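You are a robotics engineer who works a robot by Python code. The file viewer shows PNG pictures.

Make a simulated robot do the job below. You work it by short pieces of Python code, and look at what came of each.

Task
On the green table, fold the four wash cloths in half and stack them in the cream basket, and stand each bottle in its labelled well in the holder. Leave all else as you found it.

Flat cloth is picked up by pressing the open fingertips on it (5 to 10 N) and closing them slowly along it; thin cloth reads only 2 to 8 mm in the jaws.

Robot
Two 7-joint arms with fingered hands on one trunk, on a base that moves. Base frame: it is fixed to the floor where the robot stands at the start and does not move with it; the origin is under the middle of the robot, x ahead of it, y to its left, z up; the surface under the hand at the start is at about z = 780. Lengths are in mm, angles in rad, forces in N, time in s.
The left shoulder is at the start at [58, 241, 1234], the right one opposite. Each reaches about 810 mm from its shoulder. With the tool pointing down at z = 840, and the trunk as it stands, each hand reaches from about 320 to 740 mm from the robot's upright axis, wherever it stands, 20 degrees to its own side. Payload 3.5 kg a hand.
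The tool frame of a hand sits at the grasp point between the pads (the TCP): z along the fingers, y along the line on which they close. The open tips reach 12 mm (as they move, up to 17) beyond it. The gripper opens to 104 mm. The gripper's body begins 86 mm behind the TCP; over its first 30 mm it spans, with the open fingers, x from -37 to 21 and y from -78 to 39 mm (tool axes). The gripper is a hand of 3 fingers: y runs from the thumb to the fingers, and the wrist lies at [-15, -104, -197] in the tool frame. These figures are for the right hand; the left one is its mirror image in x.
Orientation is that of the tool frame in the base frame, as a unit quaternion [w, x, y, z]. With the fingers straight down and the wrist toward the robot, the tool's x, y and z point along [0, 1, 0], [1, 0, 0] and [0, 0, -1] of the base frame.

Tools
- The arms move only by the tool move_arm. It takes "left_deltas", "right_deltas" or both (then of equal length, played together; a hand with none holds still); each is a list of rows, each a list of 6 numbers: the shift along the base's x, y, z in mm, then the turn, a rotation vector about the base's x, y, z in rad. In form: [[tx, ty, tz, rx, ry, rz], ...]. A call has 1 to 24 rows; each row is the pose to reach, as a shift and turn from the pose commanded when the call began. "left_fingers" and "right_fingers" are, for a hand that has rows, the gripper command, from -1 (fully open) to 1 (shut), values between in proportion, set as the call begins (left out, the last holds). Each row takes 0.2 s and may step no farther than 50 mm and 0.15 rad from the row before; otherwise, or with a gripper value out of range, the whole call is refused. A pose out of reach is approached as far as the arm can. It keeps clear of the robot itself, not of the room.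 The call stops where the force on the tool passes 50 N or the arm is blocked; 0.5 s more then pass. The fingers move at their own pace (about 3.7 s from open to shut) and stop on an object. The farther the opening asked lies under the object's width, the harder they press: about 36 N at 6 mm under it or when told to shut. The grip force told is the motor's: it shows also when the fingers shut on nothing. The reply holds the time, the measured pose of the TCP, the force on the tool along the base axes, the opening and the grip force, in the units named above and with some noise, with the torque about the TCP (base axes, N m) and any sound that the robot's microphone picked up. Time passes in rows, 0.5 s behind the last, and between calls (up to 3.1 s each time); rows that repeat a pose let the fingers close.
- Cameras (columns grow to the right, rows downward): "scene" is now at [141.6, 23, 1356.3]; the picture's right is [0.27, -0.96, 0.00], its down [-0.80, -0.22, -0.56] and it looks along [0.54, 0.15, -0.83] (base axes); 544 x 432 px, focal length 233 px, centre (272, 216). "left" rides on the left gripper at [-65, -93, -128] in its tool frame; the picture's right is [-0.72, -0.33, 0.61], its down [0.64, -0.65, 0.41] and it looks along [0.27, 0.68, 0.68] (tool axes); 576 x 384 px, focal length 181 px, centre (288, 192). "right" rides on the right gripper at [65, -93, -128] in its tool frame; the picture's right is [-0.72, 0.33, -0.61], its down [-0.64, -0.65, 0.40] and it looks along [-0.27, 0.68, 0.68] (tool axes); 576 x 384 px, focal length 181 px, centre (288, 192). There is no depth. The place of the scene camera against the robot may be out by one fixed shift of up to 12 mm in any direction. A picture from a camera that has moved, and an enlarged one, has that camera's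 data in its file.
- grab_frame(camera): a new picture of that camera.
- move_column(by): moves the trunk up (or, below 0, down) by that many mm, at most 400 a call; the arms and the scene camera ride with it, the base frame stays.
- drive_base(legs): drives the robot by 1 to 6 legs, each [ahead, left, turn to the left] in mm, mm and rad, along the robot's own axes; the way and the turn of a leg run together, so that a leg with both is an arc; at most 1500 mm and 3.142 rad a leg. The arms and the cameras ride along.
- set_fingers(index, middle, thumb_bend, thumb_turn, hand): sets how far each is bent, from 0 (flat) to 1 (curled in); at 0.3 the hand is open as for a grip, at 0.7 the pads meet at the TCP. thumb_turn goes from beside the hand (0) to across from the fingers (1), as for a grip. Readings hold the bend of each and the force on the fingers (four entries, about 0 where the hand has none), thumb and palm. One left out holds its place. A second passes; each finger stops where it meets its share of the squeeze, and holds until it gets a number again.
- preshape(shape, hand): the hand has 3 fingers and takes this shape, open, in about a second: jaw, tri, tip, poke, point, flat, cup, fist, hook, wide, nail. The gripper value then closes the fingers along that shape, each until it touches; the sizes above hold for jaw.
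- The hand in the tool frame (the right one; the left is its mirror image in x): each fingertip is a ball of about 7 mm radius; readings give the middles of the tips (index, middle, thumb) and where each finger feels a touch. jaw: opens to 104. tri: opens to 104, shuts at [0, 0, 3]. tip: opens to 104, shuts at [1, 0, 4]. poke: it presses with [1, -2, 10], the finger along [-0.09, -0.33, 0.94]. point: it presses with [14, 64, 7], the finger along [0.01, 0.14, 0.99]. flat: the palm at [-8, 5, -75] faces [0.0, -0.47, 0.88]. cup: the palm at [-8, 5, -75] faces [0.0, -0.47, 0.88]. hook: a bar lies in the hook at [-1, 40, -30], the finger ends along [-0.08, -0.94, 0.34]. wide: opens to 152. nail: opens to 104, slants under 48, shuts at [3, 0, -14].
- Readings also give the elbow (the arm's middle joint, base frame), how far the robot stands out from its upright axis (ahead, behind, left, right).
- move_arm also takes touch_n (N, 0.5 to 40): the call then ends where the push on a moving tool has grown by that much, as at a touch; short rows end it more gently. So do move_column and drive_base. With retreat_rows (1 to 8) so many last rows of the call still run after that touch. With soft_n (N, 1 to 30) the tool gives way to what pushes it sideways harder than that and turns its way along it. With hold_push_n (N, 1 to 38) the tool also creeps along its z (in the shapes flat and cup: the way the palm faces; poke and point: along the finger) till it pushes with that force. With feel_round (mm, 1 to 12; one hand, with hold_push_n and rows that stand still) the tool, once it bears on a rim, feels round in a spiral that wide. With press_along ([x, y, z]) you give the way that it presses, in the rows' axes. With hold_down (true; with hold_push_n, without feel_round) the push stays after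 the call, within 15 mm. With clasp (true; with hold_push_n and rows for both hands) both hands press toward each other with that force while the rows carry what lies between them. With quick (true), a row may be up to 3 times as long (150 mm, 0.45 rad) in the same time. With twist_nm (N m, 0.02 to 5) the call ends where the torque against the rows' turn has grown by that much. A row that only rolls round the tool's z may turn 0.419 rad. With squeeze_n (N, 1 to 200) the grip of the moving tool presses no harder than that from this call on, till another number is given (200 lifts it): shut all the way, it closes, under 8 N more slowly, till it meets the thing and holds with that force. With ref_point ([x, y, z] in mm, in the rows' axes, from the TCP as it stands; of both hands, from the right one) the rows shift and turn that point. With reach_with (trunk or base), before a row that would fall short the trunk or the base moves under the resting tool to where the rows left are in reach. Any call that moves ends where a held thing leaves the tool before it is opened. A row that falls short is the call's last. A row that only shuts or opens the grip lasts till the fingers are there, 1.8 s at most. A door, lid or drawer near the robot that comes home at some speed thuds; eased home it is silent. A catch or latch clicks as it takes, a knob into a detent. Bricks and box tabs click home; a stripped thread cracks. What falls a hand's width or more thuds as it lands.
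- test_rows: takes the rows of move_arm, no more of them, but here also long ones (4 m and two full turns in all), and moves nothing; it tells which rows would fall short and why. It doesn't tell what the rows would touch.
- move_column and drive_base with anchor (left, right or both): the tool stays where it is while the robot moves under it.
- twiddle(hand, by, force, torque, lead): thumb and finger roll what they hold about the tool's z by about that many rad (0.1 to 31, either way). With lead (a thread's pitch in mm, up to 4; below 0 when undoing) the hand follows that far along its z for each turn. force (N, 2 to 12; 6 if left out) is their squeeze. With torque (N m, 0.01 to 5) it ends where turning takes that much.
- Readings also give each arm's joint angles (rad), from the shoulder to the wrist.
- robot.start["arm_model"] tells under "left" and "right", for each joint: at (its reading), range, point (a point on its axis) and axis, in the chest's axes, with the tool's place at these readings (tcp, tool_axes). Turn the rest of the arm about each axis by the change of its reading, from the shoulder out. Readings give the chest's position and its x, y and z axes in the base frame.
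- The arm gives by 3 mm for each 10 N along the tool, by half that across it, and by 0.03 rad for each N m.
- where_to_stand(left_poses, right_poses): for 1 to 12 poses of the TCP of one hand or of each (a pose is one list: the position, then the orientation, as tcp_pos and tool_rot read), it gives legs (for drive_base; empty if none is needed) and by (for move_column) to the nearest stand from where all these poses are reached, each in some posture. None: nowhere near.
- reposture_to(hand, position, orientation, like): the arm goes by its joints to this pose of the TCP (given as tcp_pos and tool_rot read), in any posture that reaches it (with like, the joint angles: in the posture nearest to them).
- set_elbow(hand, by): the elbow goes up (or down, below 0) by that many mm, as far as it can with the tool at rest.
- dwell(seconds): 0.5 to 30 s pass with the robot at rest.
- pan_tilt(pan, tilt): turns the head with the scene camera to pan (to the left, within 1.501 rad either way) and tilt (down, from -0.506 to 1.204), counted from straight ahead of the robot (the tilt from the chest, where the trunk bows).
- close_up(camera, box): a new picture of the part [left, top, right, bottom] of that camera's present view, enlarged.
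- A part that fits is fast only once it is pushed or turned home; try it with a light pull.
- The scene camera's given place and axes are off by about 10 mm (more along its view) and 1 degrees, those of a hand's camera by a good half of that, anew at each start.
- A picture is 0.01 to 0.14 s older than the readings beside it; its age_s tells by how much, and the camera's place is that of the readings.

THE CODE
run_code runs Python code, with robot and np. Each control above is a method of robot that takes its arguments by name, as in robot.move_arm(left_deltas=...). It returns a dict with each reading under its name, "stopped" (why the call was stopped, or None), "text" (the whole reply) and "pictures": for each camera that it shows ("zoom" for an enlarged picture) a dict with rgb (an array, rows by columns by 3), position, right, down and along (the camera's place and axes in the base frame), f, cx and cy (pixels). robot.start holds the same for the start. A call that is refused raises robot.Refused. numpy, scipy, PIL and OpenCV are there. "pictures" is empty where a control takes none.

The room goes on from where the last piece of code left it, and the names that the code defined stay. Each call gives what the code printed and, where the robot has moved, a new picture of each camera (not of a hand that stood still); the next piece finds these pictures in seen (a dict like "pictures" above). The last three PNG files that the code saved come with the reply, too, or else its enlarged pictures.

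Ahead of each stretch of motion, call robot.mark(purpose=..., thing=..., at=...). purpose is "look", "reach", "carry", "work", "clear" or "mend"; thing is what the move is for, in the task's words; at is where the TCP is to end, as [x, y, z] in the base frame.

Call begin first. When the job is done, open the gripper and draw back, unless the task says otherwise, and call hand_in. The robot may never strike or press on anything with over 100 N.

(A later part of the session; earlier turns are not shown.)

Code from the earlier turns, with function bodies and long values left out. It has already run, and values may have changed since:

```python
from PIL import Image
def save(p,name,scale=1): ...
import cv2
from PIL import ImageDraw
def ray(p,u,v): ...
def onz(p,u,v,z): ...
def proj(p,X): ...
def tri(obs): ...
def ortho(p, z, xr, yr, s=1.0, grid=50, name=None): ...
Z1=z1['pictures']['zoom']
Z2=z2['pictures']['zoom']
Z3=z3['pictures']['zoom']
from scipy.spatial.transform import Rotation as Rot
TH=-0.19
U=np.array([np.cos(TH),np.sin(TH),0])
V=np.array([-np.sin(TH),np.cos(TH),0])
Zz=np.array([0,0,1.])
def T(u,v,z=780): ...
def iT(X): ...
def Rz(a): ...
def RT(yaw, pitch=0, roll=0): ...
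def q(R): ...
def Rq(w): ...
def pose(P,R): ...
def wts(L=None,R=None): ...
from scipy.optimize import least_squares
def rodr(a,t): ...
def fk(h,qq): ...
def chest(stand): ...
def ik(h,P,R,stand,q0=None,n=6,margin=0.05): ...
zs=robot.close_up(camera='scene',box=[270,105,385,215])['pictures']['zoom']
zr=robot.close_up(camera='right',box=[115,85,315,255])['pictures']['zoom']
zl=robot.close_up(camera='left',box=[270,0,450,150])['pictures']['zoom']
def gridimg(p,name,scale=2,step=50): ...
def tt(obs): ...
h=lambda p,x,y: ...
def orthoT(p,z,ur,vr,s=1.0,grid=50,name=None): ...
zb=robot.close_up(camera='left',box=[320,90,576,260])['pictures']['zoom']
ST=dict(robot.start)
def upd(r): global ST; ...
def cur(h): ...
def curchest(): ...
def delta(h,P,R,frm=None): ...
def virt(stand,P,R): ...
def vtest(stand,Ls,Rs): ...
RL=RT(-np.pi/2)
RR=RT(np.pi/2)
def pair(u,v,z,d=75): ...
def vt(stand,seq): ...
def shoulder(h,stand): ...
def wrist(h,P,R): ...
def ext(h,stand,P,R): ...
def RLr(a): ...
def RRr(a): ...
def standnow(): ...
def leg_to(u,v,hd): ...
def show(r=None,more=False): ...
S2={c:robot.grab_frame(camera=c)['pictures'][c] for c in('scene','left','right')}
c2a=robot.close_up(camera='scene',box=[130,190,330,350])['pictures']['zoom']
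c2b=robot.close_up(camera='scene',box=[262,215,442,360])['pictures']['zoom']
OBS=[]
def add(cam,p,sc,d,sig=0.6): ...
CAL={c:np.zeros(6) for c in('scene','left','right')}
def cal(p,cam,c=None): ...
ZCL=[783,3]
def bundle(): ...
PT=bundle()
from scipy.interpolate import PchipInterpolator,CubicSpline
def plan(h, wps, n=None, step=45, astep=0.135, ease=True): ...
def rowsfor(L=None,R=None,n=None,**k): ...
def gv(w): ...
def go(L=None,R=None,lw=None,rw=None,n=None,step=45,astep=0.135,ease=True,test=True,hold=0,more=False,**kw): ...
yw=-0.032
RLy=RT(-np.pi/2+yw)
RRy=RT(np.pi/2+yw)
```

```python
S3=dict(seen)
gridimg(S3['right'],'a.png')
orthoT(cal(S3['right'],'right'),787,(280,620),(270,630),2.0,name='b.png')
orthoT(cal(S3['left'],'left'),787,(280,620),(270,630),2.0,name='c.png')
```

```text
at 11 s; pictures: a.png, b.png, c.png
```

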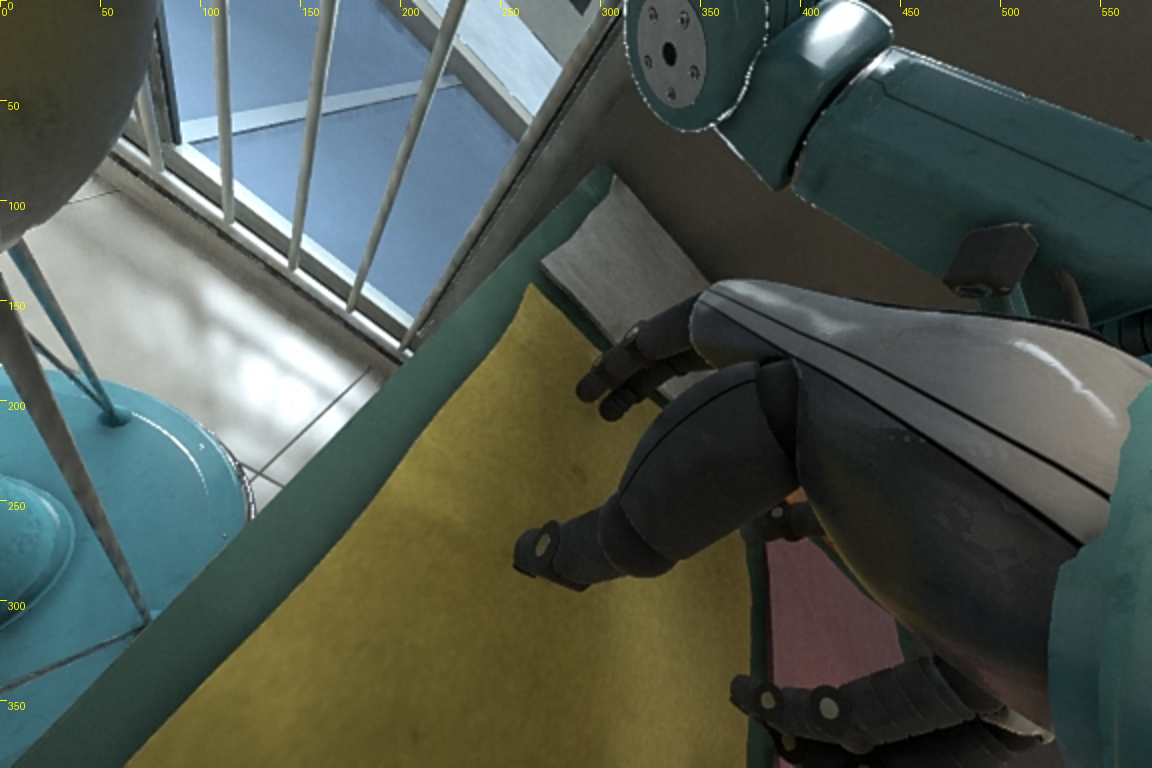

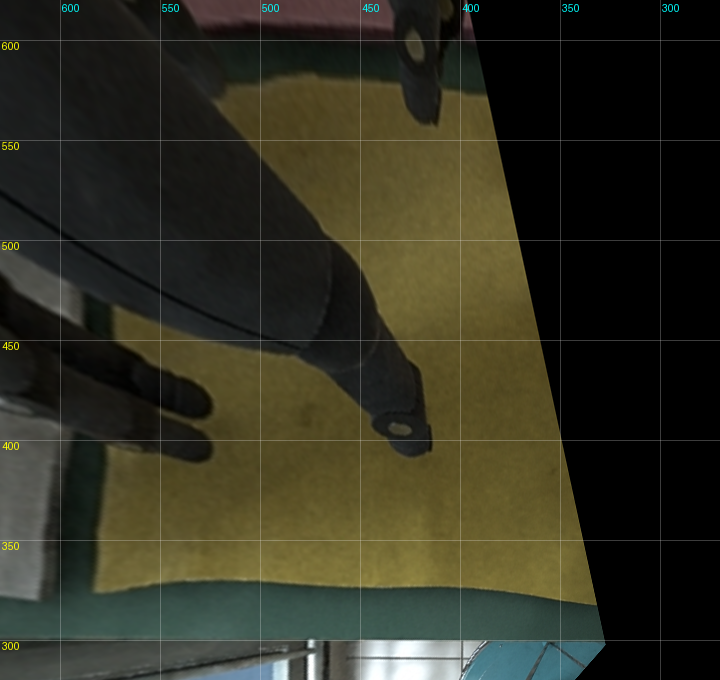

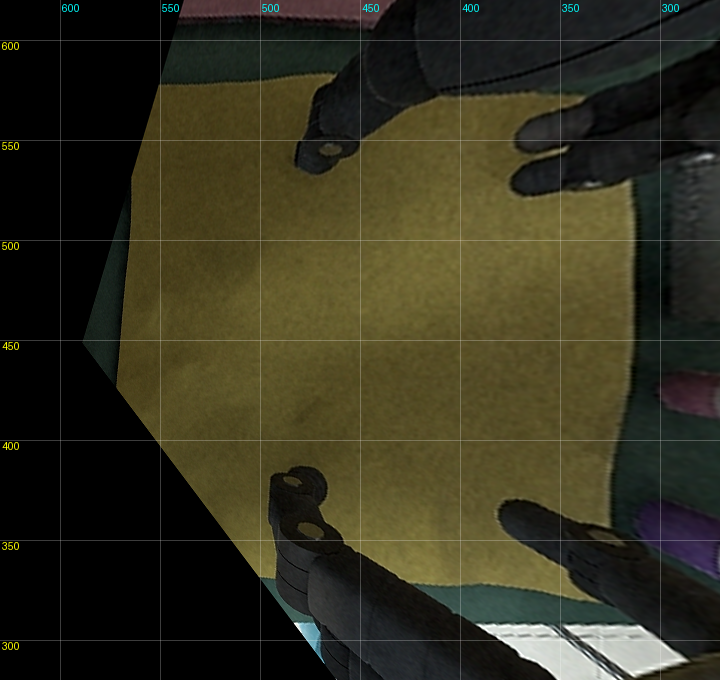

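```python
r=go(L=[(T(522,448.5,806),RLy)],R=[(T(382,453,806),RRy)],step=15)
Z6=[0,0,0,0,0,0]
r=upd(robot.move_arm(left_deltas=[Z6]*4,right_deltas=[Z6]*4,hold_push_n=7));show(r,True);print(r['text'][:300])
```

```text
2 rows
stopped: None | t 11.7
left tcp [521.5 448.7 805.5] F [0.5, -0.4, -0.2] w 72.6 g 0.1 elbow [302. 685. 946.] q [ 0.15  0.72 -0.01  1.96  1.29 -1.5  -0.96]
right tcp [381.5 452.9 805.8] F [-0.3, 0.1, 0.0] w 70.6 g 0.1 elbow [ 321.   77. 1008.] q [ 1.1  -0.26 -1.61  1.44  1.08 -0.97 -0.18]
stand [ 87.21 293.19  -0.31 -59.3 ] [130.0, 278.3, -0.495] [430.0, 240.0, 510.0, 300.0]
stopped: None | t 13.0
left tcp [521.7 448.3 796.1] F [0.1, -0.4, 1.4] w 70.8 g 14.3 elbow [299. 683. 944.] q [ 0.14  0.71 -0.02  1.94  1.28 -1.48 -0.98]
   tips [[-6.3, 41.3, 5.6], [11.4, 42.6, 3.4], [0.6, -40.4, 1.9]] ff [0.0, 0.1, 0.0, 0.1, 0.1, 0.0] tq [-0.05, 0.02, -0.01] z [-0.    0.01 -1.  ] y [-0.03 -1.   -0.01]
right tcp [381.6 452.9 794.8] F [-0.4, -0.6, 2.9] w 70.6 g 0.1 elbow [ 318.   78. 1004.] q [ 1.09 -0.26 -1.62  1.41  1.07 -0.95 -0.2 ]
   tips [[5.8, 40.9, 4.4], [-11.1, 42.2, 4.3], [0.0, -43.0, 2.3]] ff [0.0, 0.0, 0.1, 0.0, 0.0, 0.0] tq [0.02, -0.12, -0.04] z [-0.  0. -1.] y [0.03 1.   0.  ]
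stand [ 87.03 293.05  -0.31 -59.2 ] [130.0, 278.3, -0.495] [430.0, 240.0, 510.0, 300.0]
t: 13.0
left_tcp_pos: [597.0, 341.7, 796.1]
left_tool_rot: [-0.003, 0.994, -0.11, -0.002]
left_ft_force: [0.1, -0.4, 1.4]
left_mean force: [0.26, -0.04, 0.64]
left_wrist_torque: [-0.05, 0.02, -0.01]
left_grip_width: 70.8
left_gripper_force: 14.3
left_shape: jaw
left_bend: [0.43, 0.43, 0.43, 0.99]
le
at 13 s; pictures: scene, right, left
```

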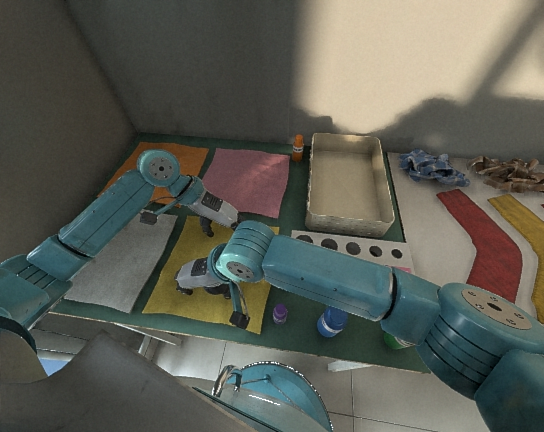

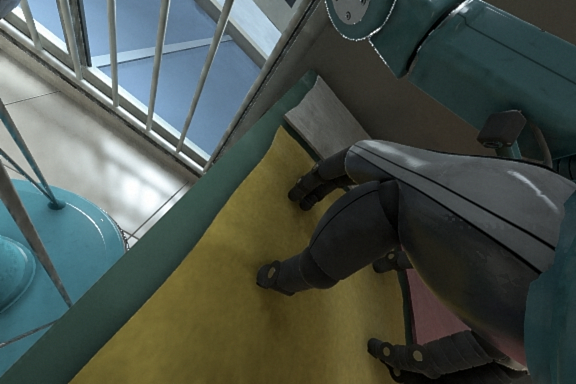

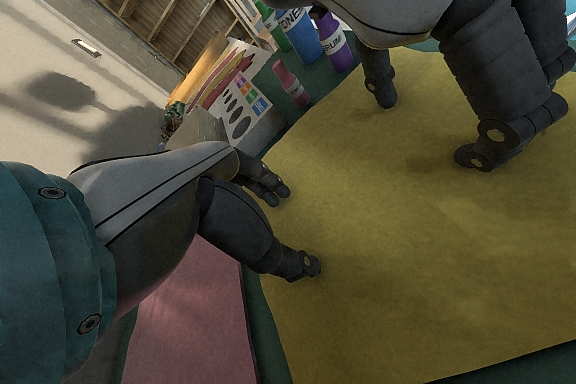

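```python
robot.mark(purpose='work',thing='yellow wash cloth',at=T(522,448.5,793).tolist())
r=upd(robot.move_arm(left_deltas=[Z6]*4,right_deltas=[Z6]*4,hold_push_n=7));show(r,True);print(r['text'])
```

```text
stopped: None | t 14.3
left tcp [521.4 447.1 794.2] F [-2.4, -1.4, 6.8] w 43.0 g 0.8 elbow [299. 683. 943.] q [ 0.14  0.7  -0.02  1.93  1.28 -1.48 -0.99]
   tips [[-6.0, 28.9, 4.3], [11.1, 28.6, 2.5], [-1.3, -26.3, 2.1]] ff [0.0, 0.0, 0.0, 0.0, 0.0, 0.1] tq [-0.1, 0.02, -0.01] z [-0.01 -0.   -1.  ] y [-0.03 -1.    0.  ]
right tcp [381.6 453.  793.7] F [-0.5, -1.5, 6.4] w 69.0 g 0.0 elbow [ 318.   78. 1003.] q [ 1.08 -0.26 -1.63  1.41  1.07 -0.94 -0.21]
   tips [[5.4, 42.1, 3.7], [-11.1, 42.2, 4.3], [0.1, -42.9, 1.9]] ff [0.0, 0.0, 0.0, 0.0, 0.1, 0.0] tq [0.11, -0.2, -0.03] z [-0.    0.01 -1.  ] y [0.03 1.   0.01]
stand [ 86.4  292.63  -0.31 -59.2 ] [130.0, 278.3, -0.495] [430.0, 240.0, 510.0, 310.0]
t: 14.3
left_tcp_pos: [596.5, 340.6, 794.2]
left_tool_rot: [0.0, 0.994, -0.11, -0.003]
left_ft_force: [-2.4, -1.4, 6.8]
left_mean force: [-1.23, -1.25, 4.78]
left_wrist_torque: [-0.1, 0.02, -0.01]
left_grip_width: 43.0
left_gripper_force: 0.8
left_shape: jaw
left_bend: [0.54, 0.54, 0.54, 1.0]
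left_finger forces: [0.0, 0.0, 0.0, 0.0, 0.0, 0.1]
left_fingertips: [[-6.0, 28.9, 4.3], [11.1, 28.6, 2.5], [-1.3, -26.3, 2.1]]
left_joint angles: [0.141, 0.705, -0.024, 1.934, 1.281, -1.475, -0.99]
left_elbow: [423.0, 614.0, 943.0]
right_tcp_pos: [460.3, 372.8, 793.7]
right_tool_rot: [-0.001, 0.11, 0.994, 0.004]
right_ft_force: [-0.5, -1.5, 6.4]
right_mean force: [-0.24, -0.77, 5.19]
right_wrist_torque: [0.11, -0.2, -0.03]
right_grip_width: 69.0
right_gripper_force: 0.0
right_shape: jaw
right_bend: [0.43, 0.44, 0.44, 0.99]
right_finger forces: [0.0, 0.0, 0.0, 0.0, 0.1, 0.0]
right_fingertips: [[5.4, 42.1, 3.7], [-11.1, 42.2, 4.3], [0.1, -42.9, 1.9]]
right_joint angles: [1.084, -0.262, -1.627, 1.407, 1.073, -0.942, -0.206]
right_elbow: [327.0, 17.0, 1003.0]
left joints allow a turn about the tool's z of: [2.967, -1.222]
right joints allow a turn about the tool's z of: [0.873, -0.524]
trunk travel left (down, up): [-270.0, 484.0]
robot x, y, heading: [130.0, 278.3, -0.495]
stands out: [430.0, 240.0, 510.0, 310.0]
chest position: [173.5, 252.9, 1176.8]
chest axes: [[0.8686, -0.4719, -0.1515], [0.4775, 0.8786, 0.0007], [0.1328, -0.0729, 0.9885]]
head pan, tilt: [0.452, 0.949]
at 14 s; pictures: scene, left
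```

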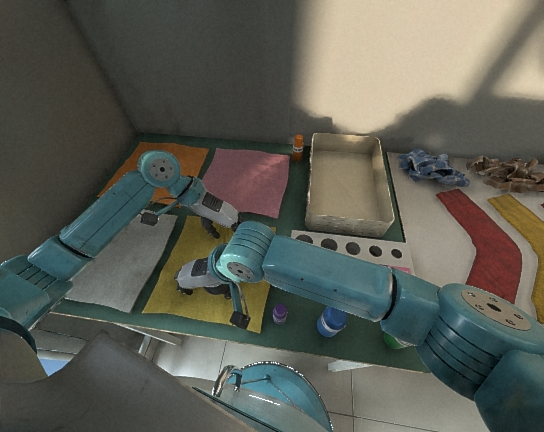

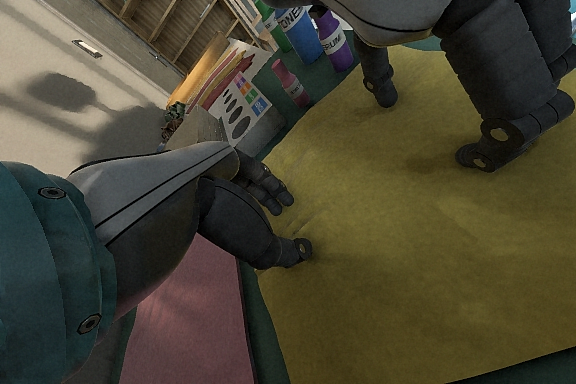

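```python
r=upd(robot.move_arm(left_deltas=[Z6]*12,right_deltas=[Z6]*12,left_fingers=1,right_fingers=1,hold_push_n=7));show(r,True)
a=robot.close_up(camera='left',box=[200,120,420,300]);b=robot.close_up(camera='right',box=[200,120,440,330])
```

```text
stopped: None | t 20.0
left tcp [522.5 448.1 795.4] F [0.9, -1.0, 7.5] w 0.1 g 35.9 elbow [299. 683. 944.] q [ 0.14  0.71 -0.02  1.94  1.28 -1.48 -0.99]
   tips [[-6.4, 12.9, 5.6], [11.5, 0.4, 1.2], [-5.7, 1.7, -0.4]] ff [0.0, 0.0, 0.1, 0.0, 0.0, 0.0] tq [-0.05, 0.07, 0.02] z [-0.  0. -1.] y [-0.03 -1.   -0.  ]
right tcp [382.  454.9 794.3] F [1.1, 0.9, 7.1] w 0.0 g 36.2 elbow [ 318.   80. 1004.] q [ 1.08 -0.27 -1.63  1.4   1.07 -0.95 -0.21]
   tips [[5.8, 0.7, 4.4], [-11.1, -0.6, 3.5], [1.8, -13.1, 2.4]] ff [0.0, 0.0, 0.0, 0.0, 0.0, 0.0] tq [0.04, -0.04, -0.02] z [-0.  0. -1.] y [0.03 1.   0.  ]
stand [ 86.66 292.88  -0.31 -59.2 ] [130.0, 278.3, -0.495] [430.0, 240.0, 510.0, 310.0]
at 20 s; pictures: scene, right, left, 125_zoom.png, 126_zoom.png
```

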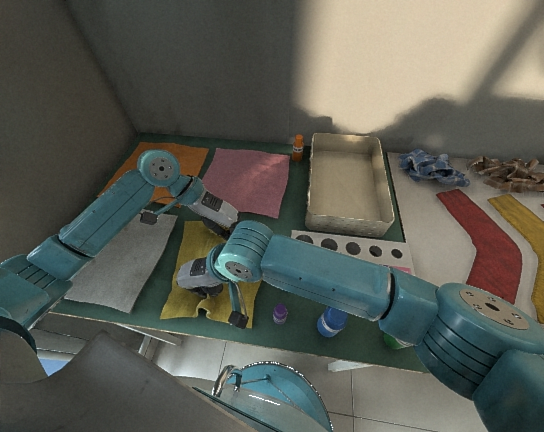

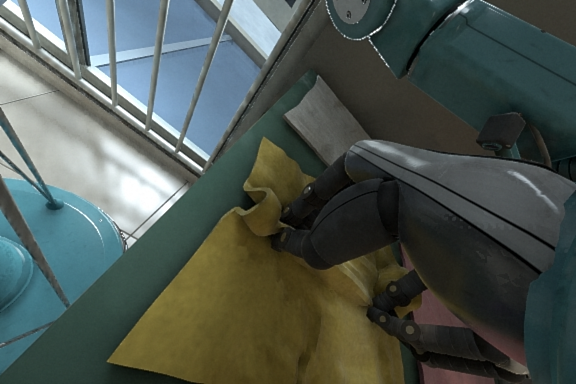

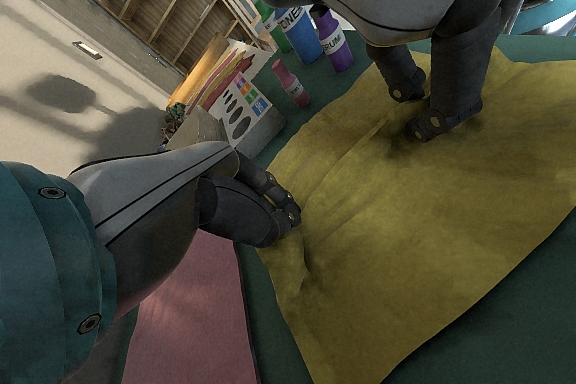

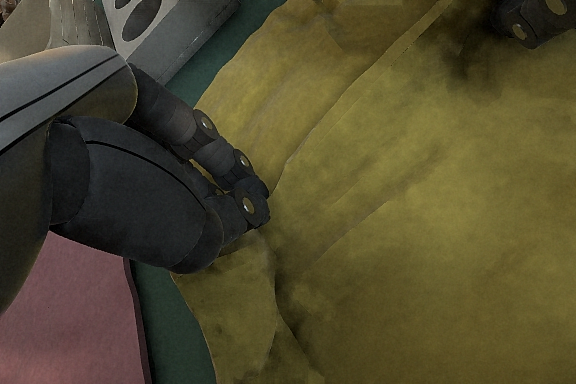

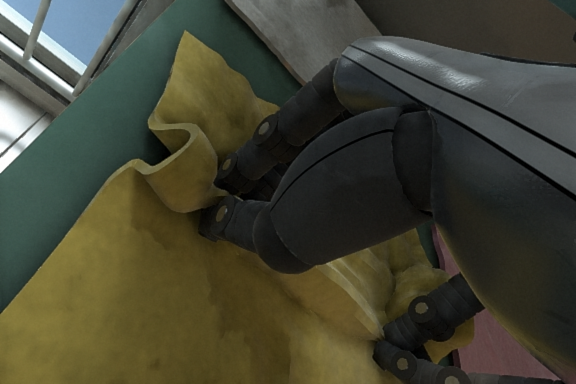

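```python
robot.mark(purpose='work',thing='yellow wash cloth',at=T(522,448.5,935).tolist())
pl,_=cur('left');pr,_=cur('right')
r=go(L=[(pl+[0,0,140],RLy)],R=[(pr+[0,0,140],RRy)],step=16,more=True)
```

```text
10 rows
stopped: None | t 22.5
left tcp [521.4 449.  933.4] F [-0.5, 0.1, -0.5] w 0.0 g 35.3 elbow [352. 698. 984.] q [ 0.38  0.84  0.06  2.13  1.52 -1.7  -0.66]
   tips [[-6.4, 12.9, 5.6], [11.5, 0.4, 1.2], [-5.7, 1.7, -0.4]] ff [0.0, 0.0, 0.0, 0.1, 0.0, 0.0] tq [-0.07, 0.0, -0.01] z [-0.  0. -1.] y [-0.04 -1.   -0.  ]
right tcp [381.5 453.1 930.1] F [0.0, -0.2, -1.4] w 0.0 g 36.1 elbow [ 362.   72. 1098.] q [ 1.45 -0.29 -1.52  1.6   1.31 -1.06  0.02]
   tips [[6.9, 2.2, 3.6], [-10.7, -0.4, 3.1], [1.8, -13.1, 2.4]] ff [0.1, 0.1, 0.0, 0.0, 0.1, 0.1] tq [0.11, -0.06, -0.01] z [-0. -0. -1.] y [ 0.03  1.   -0.  ]
stand [ 87.34 293.01  -0.31 -60.5 ] [130.0, 278.3, -0.495] [430.0, 240.0, 540.0, 310.0]
at 23 s; pictures: scene, right, left
```

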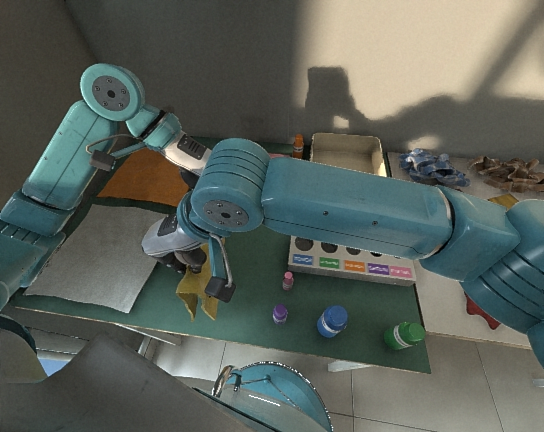

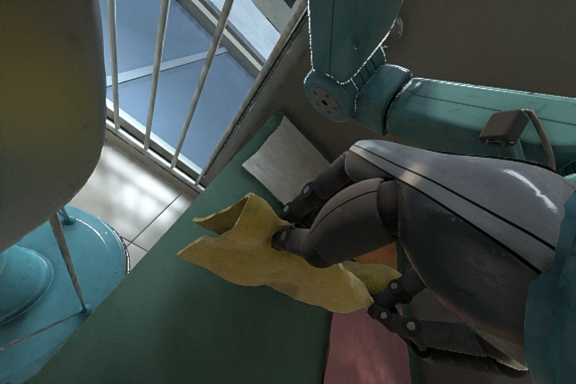

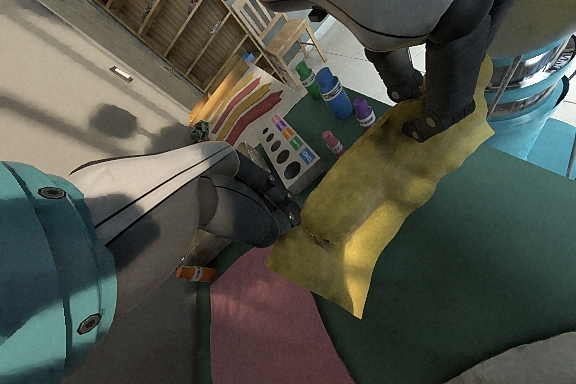

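```python
show(None,True)
S4={c:robot.grab_frame(camera=c)['pictures'][c] for c in('scene','left','right')}
gridimg(S4['right'],'a.png');gridimg(S4['left'],'b.png')
p=robot.close_up(camera='scene',box=[130,210,290,340])['pictures']['zoom'];c4=p;gridimg(p,'c.png')
```

```text
left tcp [521.4 449.  933.4] F [-0.5, 0.1, -0.5] w 0.0 g 35.3 elbow [352. 698. 984.] q [ 0.38  0.84  0.06  2.13  1.52 -1.7  -0.66]
   tips [[-6.4, 12.9, 5.6], [11.5, 0.4, 1.2], [-5.7, 1.7, -0.4]] ff [0.0, 0.0, 0.0, 0.1, 0.0, 0.0] tq [-0.07, 0.0, -0.01] z [-0.  0. -1.] y [-0.04 -1.   -0.  ]
right tcp [381.5 453.1 930.1] F [0.0, -0.2, -1.4] w 0.0 g 36.1 elbow [ 362.   72. 1098.] q [ 1.45 -0.29 -1.52  1.6   1.31 -1.06  0.02]
   tips [[6.9, 2.2, 3.6], [-10.7, -0.4, 3.1], [1.8, -13.1, 2.4]] ff [0.1, 0.1, 0.0, 0.0, 0.1, 0.1] tq [0.11, -0.06, -0.01] z [-0. -0. -1.] y [ 0.03  1.   -0.  ]
stand [ 87.34 293.01  -0.31 -60.5 ] [130.0, 278.3, -0.495] [430.0, 240.0, 540.0, 310.0]
at 25 s; pictures: a.png, b.png, c.png
```

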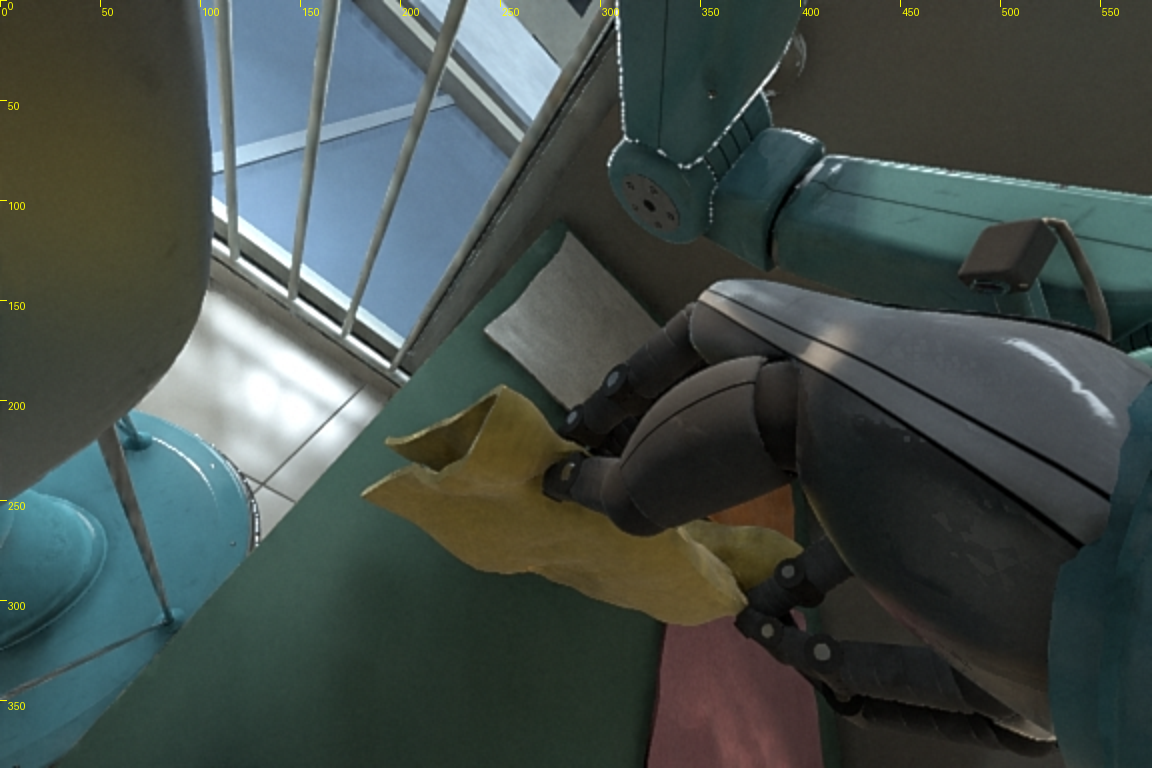

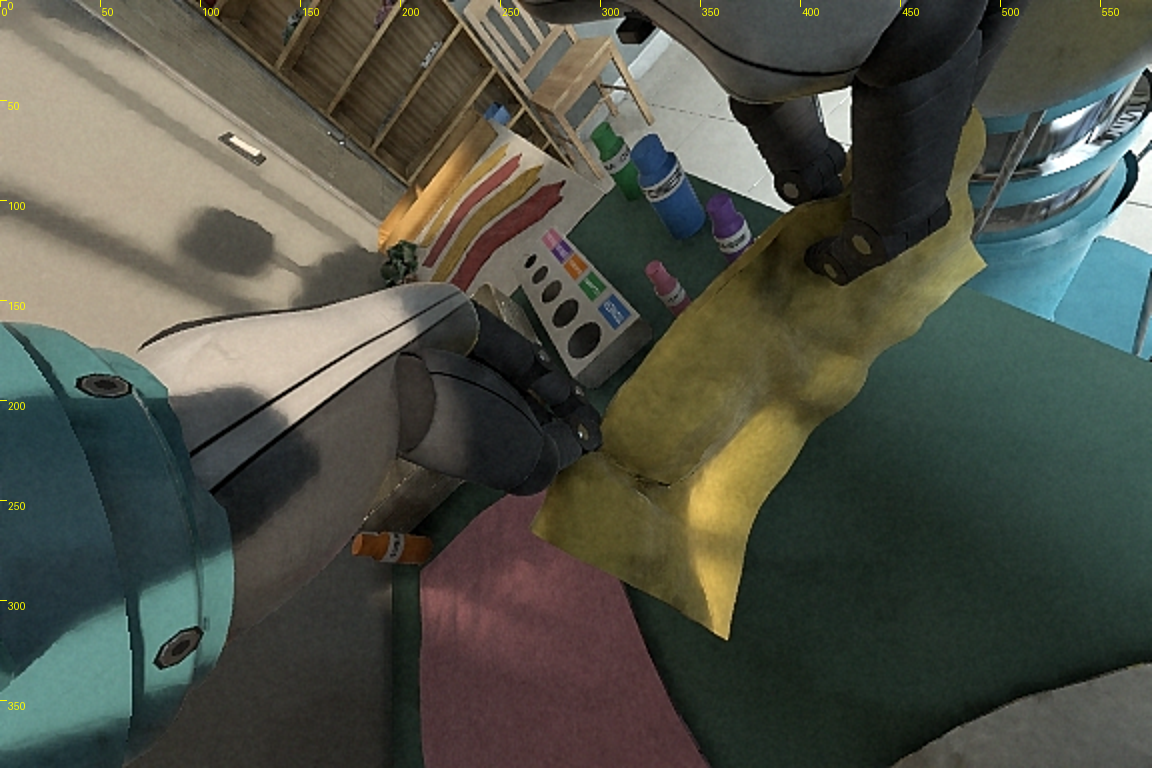

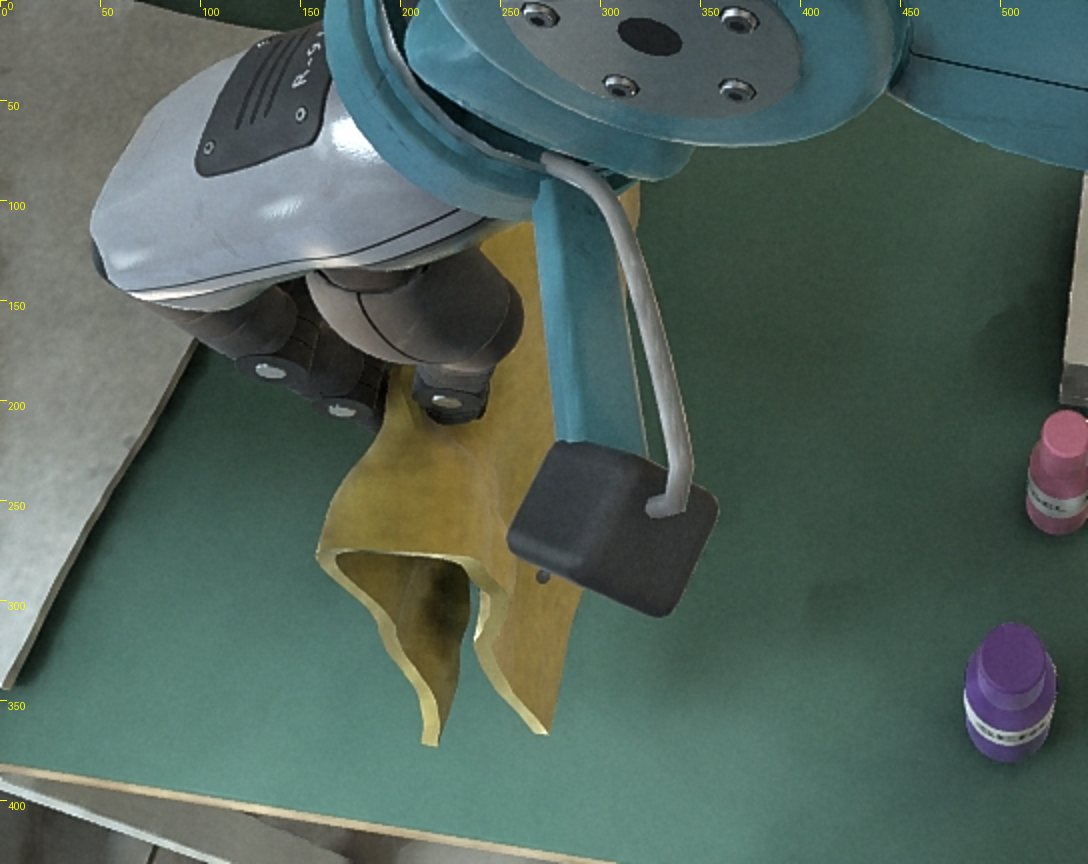

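```python
cs,cr,cl=cal(c4,'scene'),cal(S4['right'],'right'),cal(S4['left'],'left')
print('left layer corner',tt([h(cs,430,745),h(cr,388,441),h(cl,986,266)]) if callable(h) else '')
hh=lambda p,x,y:(p,x/2,y/2)
print('left layer corner',tt([hh(cs,430,745),hh(cr,388,441),hh(cl,986,266)]))
print('right layer corner',tt([hh(cs,547,734),hh(cr,362,494)]))
def plane(p,a,b):
    o,d1=ray(p,a[0]/2,a[1]/2);_,d2=ray(p,b[0]/2,b[1]/2);n=np.cross(d1,d2);n/=np.linalg.norm(n);return n,n@o
pls=[plane(cal(S3['right'],'right'),(5,320),(148,622)),plane(cr,(108,430),(170,620)),plane(cl,(1038,114),(977,232))]
bx,by_,bh=ST['robot x, y, heading']
for z in [300,600,740,780,850,900]:
    A=np.array([n[:2] for n,d in pls]);b=np.array([d-n[2]*z for n,d in pls]);xy=np.linalg.lstsq(A,b,rcond=None)[0]
    print(z,iT([*xy,z]).round(),(Rz(-bh)@np.array([xy[0]-bx,xy[1]-by_,0])).round())
print(iT([bx,by_,0]))
orthoT(cal(S2['scene'],'scene'),0,(-50,600),(-250,950),0.8,name='a.png')
orthoT(cal(Z1,'scene'),0,(-50,600),(-250,950),0.8,name='b.png')
orthoT(cal(S2['scene'],'scene'),850,(520,950),(0,350),2,name='c.png')
```

```text
left layer corner (array([318., 454., 833.]), [1.1, 1.8, 1.0])
left layer corner (array([318., 454., 833.]), [1.1, 1.8, 1.0])
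right layer corner (array([322., 417., 855.]), [0.4, 0.4])
300 [247. 324. 300.] [156.  77.   0.]
600 [235. 368. 600.] [131. 115.   0.]
740 [229. 388. 740.] [120. 132.   0.]
780 [227. 394. 780.] [116. 137.   0.]
850 [224. 404. 850.] [110. 146.   0.]
900 [222. 411. 900.] [106. 152.   0.]
[ 75.1  297.84   0.  ]
at 25 s; pictures: a.png, b.png, c.png
```

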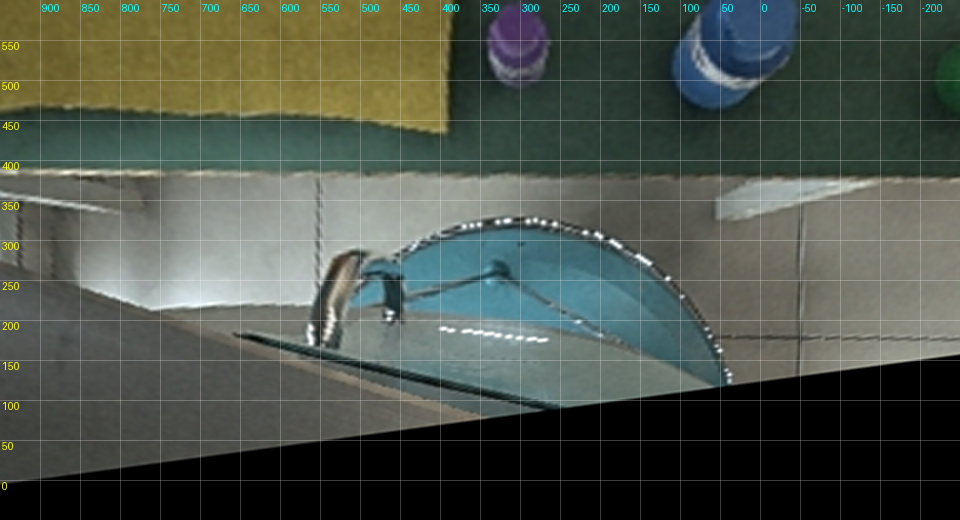

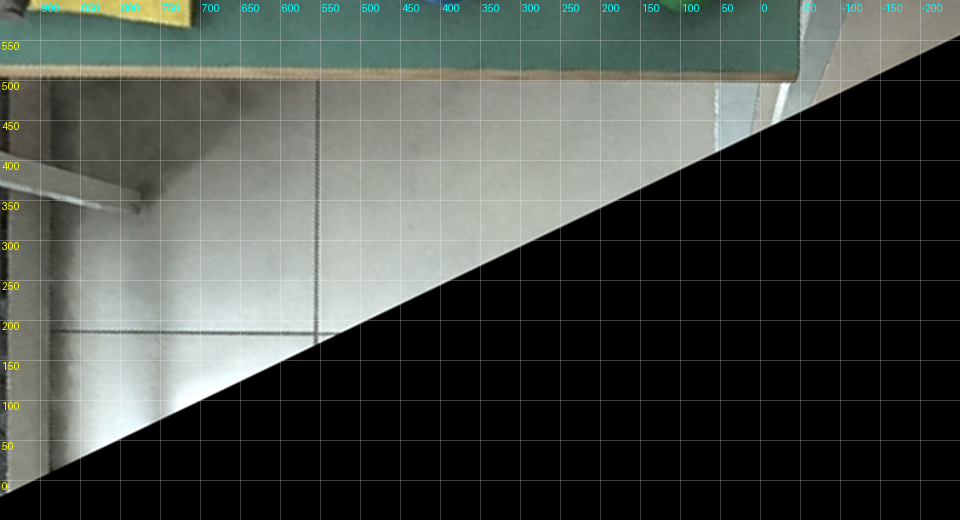

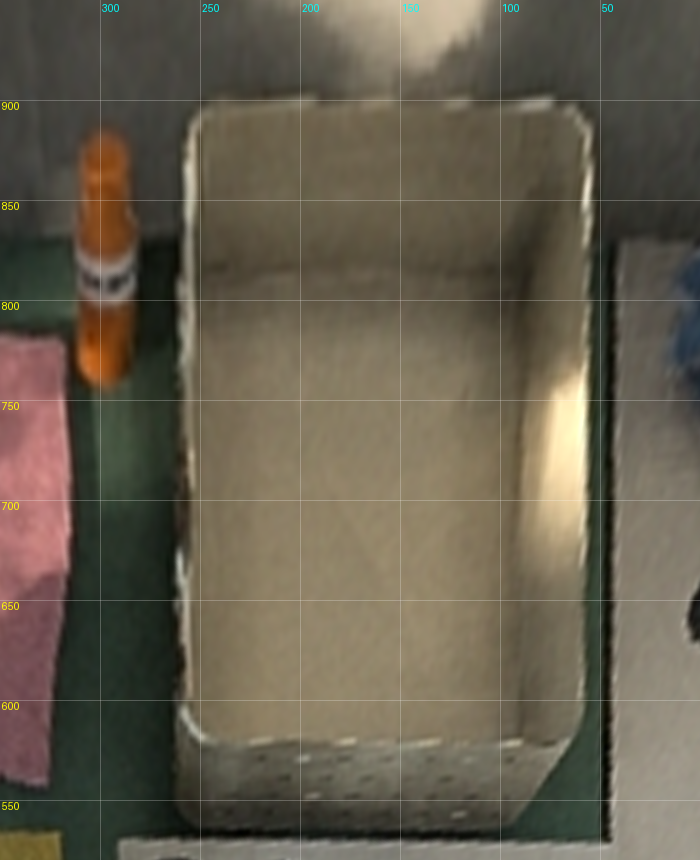

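```python
del h
a=robot.close_up(camera='left',box=[426,20,576,200])['pictures']['zoom'];gridimg(a,'a.png')
b=robot.close_up(camera='right',box=[0,170,200,384])['pictures']['zoom'];gridimg(b,'b.png')
for u,v in [(850,300),(880,300),(910,300),(940,300),(850,200),(880,200),(910,200),(850,400),(900,400),(940,400)]:
    r=robot.where_to_stand(left_poses=[pose(T(u,v+200,850),RT(0))],right_poses=[pose(T(u,v-200,850),RT(0))])
    if r['legs'] is None: print(u,v,None);continue
    x,y,hd=ST['robot x, y, heading']
    for a_,l_,t_ in r['legs']:
        x+=a_*np.cos(hd)-l_*np.sin(hd); y+=a_*np.sin(hd)+l_*np.cos(hd); hd+=t_
    print(u,v,iT([x,y,0]).round(),round(hd-TH,2),r['by'])
```

```text
850 300 [169. 347.   0.] -0.04 0.0
880 300 None
910 300 None
940 300 None
850 200 None
880 200 None
910 200 None
850 400 [192. 418.   0.] -0.04 0.0
900 400 None
940 400 None
at 25 s; pictures: scene, a.png, b.png
```

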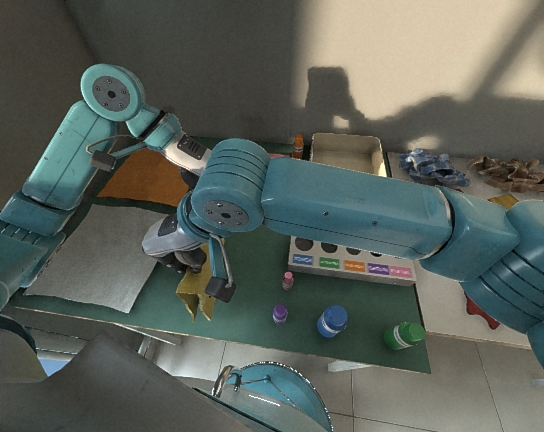

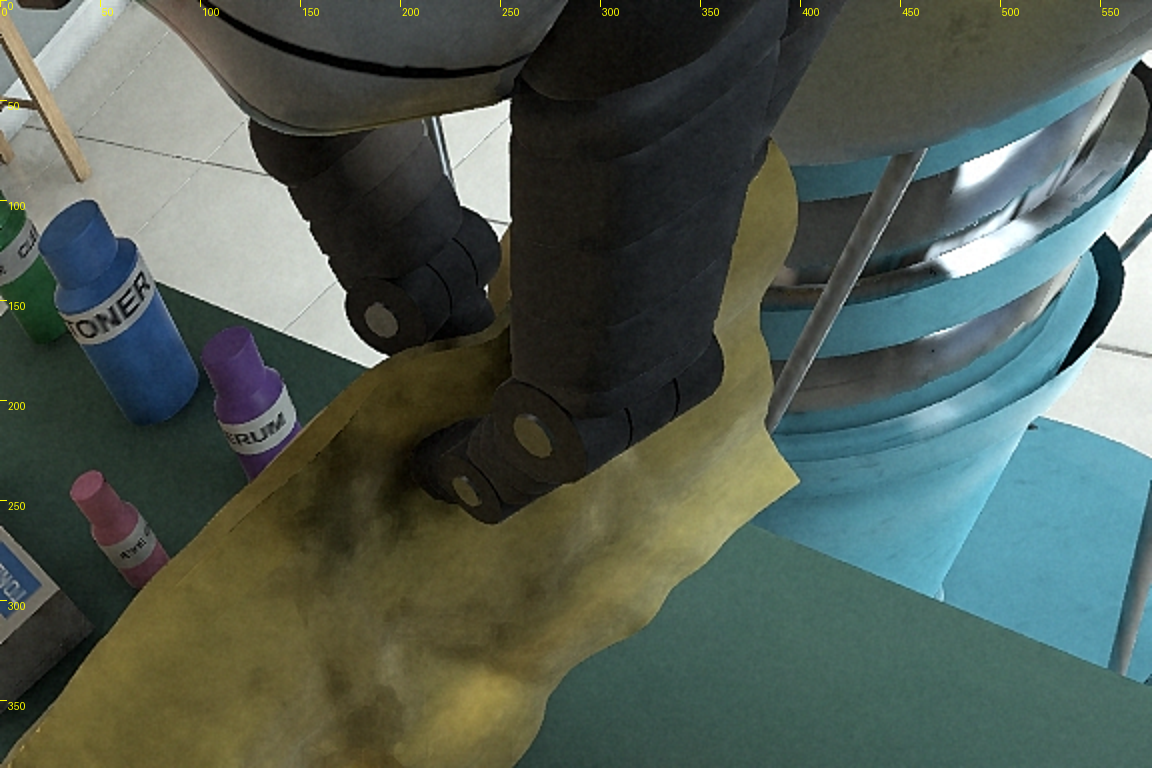

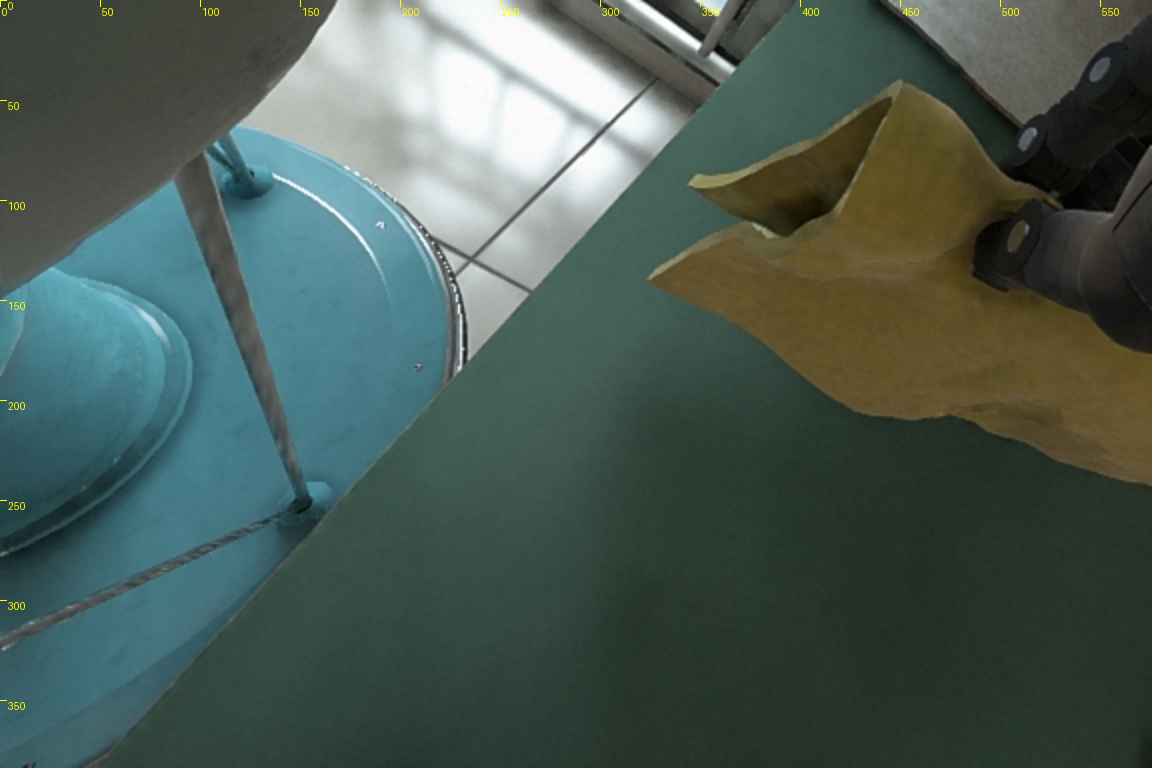

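```python
def leanoff():
    cp,cR=curchest();lean=np.arcsin(-cR[2,0]);return 38+(lean-0.1045)/0.0485*16.5,lean
def standnow():
    cp,cR=curchest();hd=np.arctan2(-cR[0,1],cR[1,1])
    p=cp-Rz(hd)@np.array([leanoff()[0],0,0]);t=iT(p)
    return (float(t[0]),float(t[1]),float(hd-TH),float(cp[2]-1236))
def chest(stand):
    u,v,hd=stand[:3];off,lean=leanoff()
    R=Rz(TH+hd); return T(u,v,0)+R@np.array([off,0,curchest()[0][2]]),R@Rot.from_rotvec([0,lean,0]).as_matrix()
print(standnow())
for st in [(190,300,-0.42),(180,295,-0.42),(170,290,-0.42),(195,300,-0.4)]:
    print(st,[(ext('left',st,T(803,v,z),RL),ext('right',st,T(663,v,z),RR)) for v,z in [(118,805),(235,885),(300,995)]])
    print(vt(st,[(600,390,980,70),(720,290,995,70),(733,235,900,70),(733,170,865,70),(733,118,806,70),(733,118,880,70)])['text'][:260])
# side profile of the right hand from the left camera
def orthoV(p,u,vr,zr,s,name):
    H=int((zr[1]-zr[0])*s);W=int((vr[1]-vr[0])*s)
    zs_=zr[1]-(np.arange(H)+.5)/s; vs=vr[1]-(np.arange(W)+.5)/s
    X=zs_[:,None,None]*Zz+vs[None,:,None]*V+U*u
    uv=proj(p,X).astype('float32')
    I=Image.fromarray(cv2.remap(np.asarray(p['rgb']).astype('uint8'),uv[...,0]-.5,uv[...,1]-.5,cv2.INTER_CUBIC))
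    d=ImageDraw.Draw(I,'RGBA')
    for x in range(zr[0],zr[1],20): r=(zr[1]-x)*s; d.line([0,r,W,r],fill=(255,255,255,60)); d.text((2,r),str(x),fill=(255,255,0,255))
    for y in range(vr[0],vr[1],20): c=(vr[1]-y)*s; d.line([c,0,c,H],fill=(255,255,255,60)); d.text((c+2,2),str(y),fill=(0,255,255,255))
    I.save(name)
orthoV(cl,388,(353,553),(890,1050),4,'a.png')
```

```text
(71.42344268202382, 298.06889668127684, -0.30768672049143436, -60.5)
(190, 300, -0.42) [(560, 547), (494, 532), (470, 538)]
every row is in reach
left fingertips at the last pose, as now bent (base frame): [[716.0, 38.0, 875.0], [735.0, 49.0, 879.0], [718.0, 48.0, 881.0]]
right fingertips at the last pose, as now bent (base frame): [[577.0, 63.0, 876.0], [595.0, 59.0, 876.0], [582.
(180, 295, -0.42) [(566, 556), (502, 542), (479, 549)]
every row is in reach
left fingertips at the last pose, as now bent (base frame): [[726.0, 42.0, 875.0], [745.0, 53.0, 879.0], [729.0, 52.0, 881.0]]
right fingertips at the last pose, as now bent (base frame): [[587.0, 68.0, 876.0], [605.0, 63.0, 876.0], [592.
(170, 290, -0.42) [(572, 565), (510, 553), (488, 560)]
every row is in reach
left fingertips at the last pose, as now bent (base frame): [[736.0, 47.0, 875.0], [755.0, 57.0, 879.0], [739.0, 56.0, 881.0]]
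right fingertips at the last pose, as now bent (base frame): [[598.0, 72.0, 876.0], [615.0, 67.0, 876.0], [602.
(195, 300, -0.4) [(561, 537), (494, 522), (470, 529)]
every row is in reach
left fingertips at the last pose, as now bent (base frame): [[706.0, 27.0, 875.0], [725.0, 37.0, 879.0], [709.0, 37.0, 881.0]]
right fingertips at the last pose, as now bent (base frame): [[568.0, 55.0, 876.0], [585.0, 50.0, 876.0], [572.
at 25 s; pictures: scene, a.png
```

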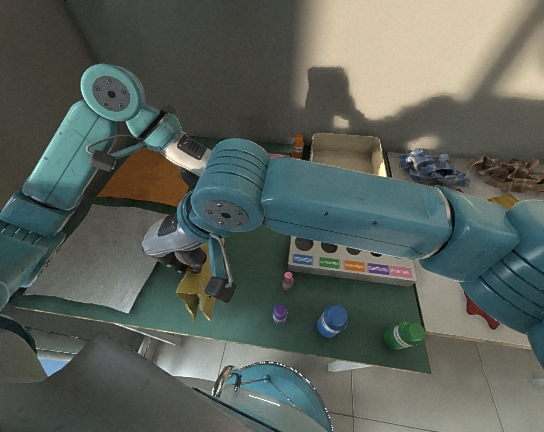

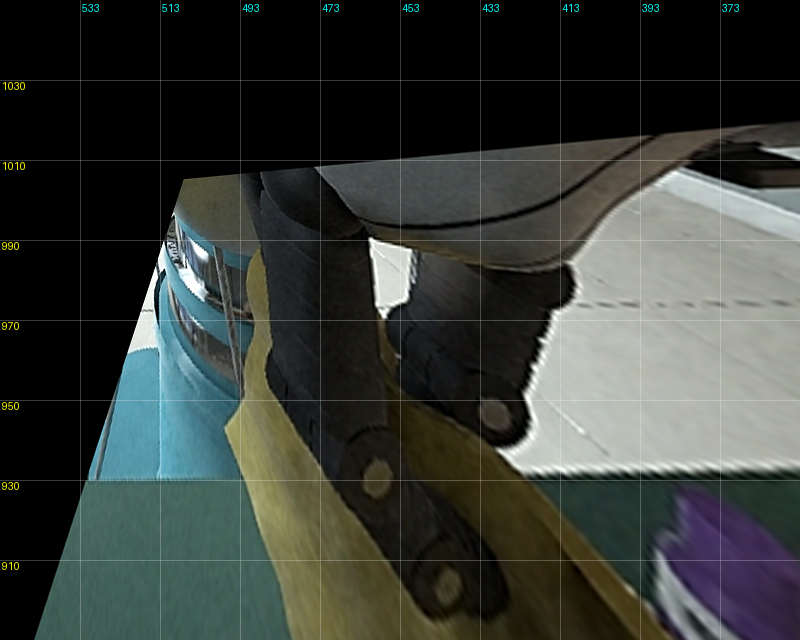

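```python
robot.mark(purpose='carry',thing='yellow wash cloth',at=T(803,118,806).tolist())
lg=leg_to(190,300,-0.42);print(lg)
r=upd(robot.drive_base(legs=[lg]));show(r)
def LP(seq,d=70,yaw=0):
    ax=Rz(yaw)@U
    return dict(L=[(T(u,v,z)+d*ax,RT(-np.pi/2+yaw)) for u,v,z in seq],R=[(T(u,v,z)-d*ax,RT(np.pi/2+yaw)) for u,v,z in seq])
if r['stopped'] is None:
    r=go(**LP([(640,375,985),(712,295,1000),(735,240,975),(735,232,925)]),step=30)
```

```text
[110.18474566051248, 44.02549626865017, -0.11231327950856562]
stopped: None | t 26.8
left tcp [654.3 399.  932.9] F [0.2, 0.3, -0.1] w 0.0 g 36.1 elbow [514. 666. 984.] q [ 0.38  0.84  0.06  2.13  1.52 -1.7  -0.66]
right tcp [515.9 418.8 930.1] F [-0.2, 0.0, -0.3] w 0.0 g 35.8 elbow [ 454.   44. 1099.] q [ 1.46 -0.29 -1.52  1.6   1.29 -1.06  0.04]
stand [190.27 299.11  -0.42 -60.5 ] [242.9, 258.0, -0.606] [430.0, 240.0, 540.0, 310.0]
13 rows
stopped: None | t 30.3
left tcp [805.4 231.5 925.5] F [0.0, -0.4, 0.2] w 0.0 g 36.0 elbow [ 620.  505. 1024.] q [ 1.07  0.46 -0.5   1.34  1.2  -1.53 -0.71]
right tcp [665.5 231.9 924.6] F [0.2, 0.0, 0.2] w 0.0 g 36.1 elbow [ 449.  -32. 1129.] q [ 1.57 -0.05 -1.51  1.08  1.92 -1.16 -0.97]
stand [190.5  299.14  -0.42 -60.7 ] [243.4, 257.9, -0.606] [630.0, 240.0, 440.0, 300.0]
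at 31 s; pictures: scene, right, left
```

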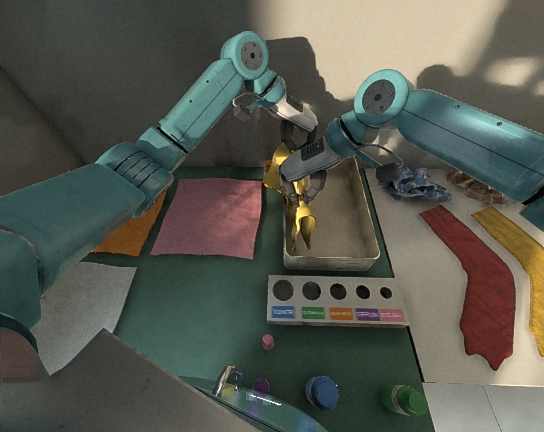

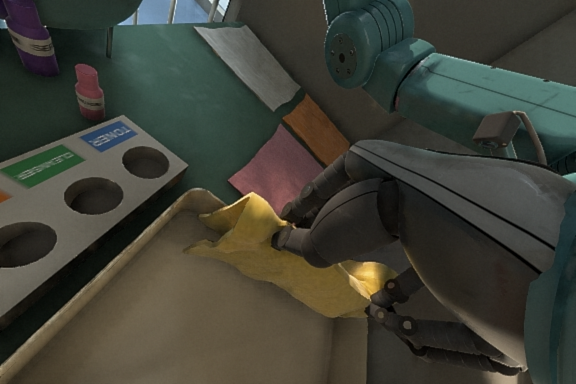

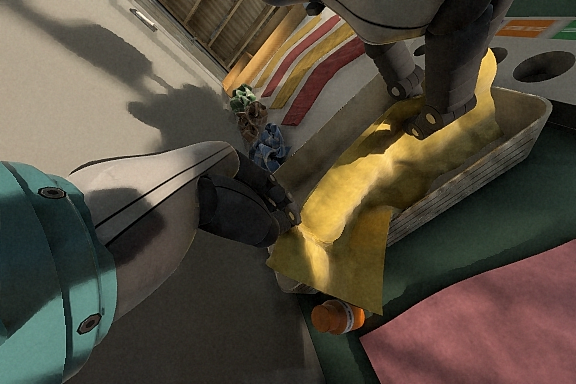

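```python
S5=dict(seen)
c5=robot.close_up(camera='scene',box=[240,120,400,280])['pictures']['zoom'];gridimg(c5,'a.png')
gridimg(S5['left'],'b.png');gridimg(S5['right'],'c.png')
```

```text
at 32 s; pictures: a.png, b.png, c.png
```

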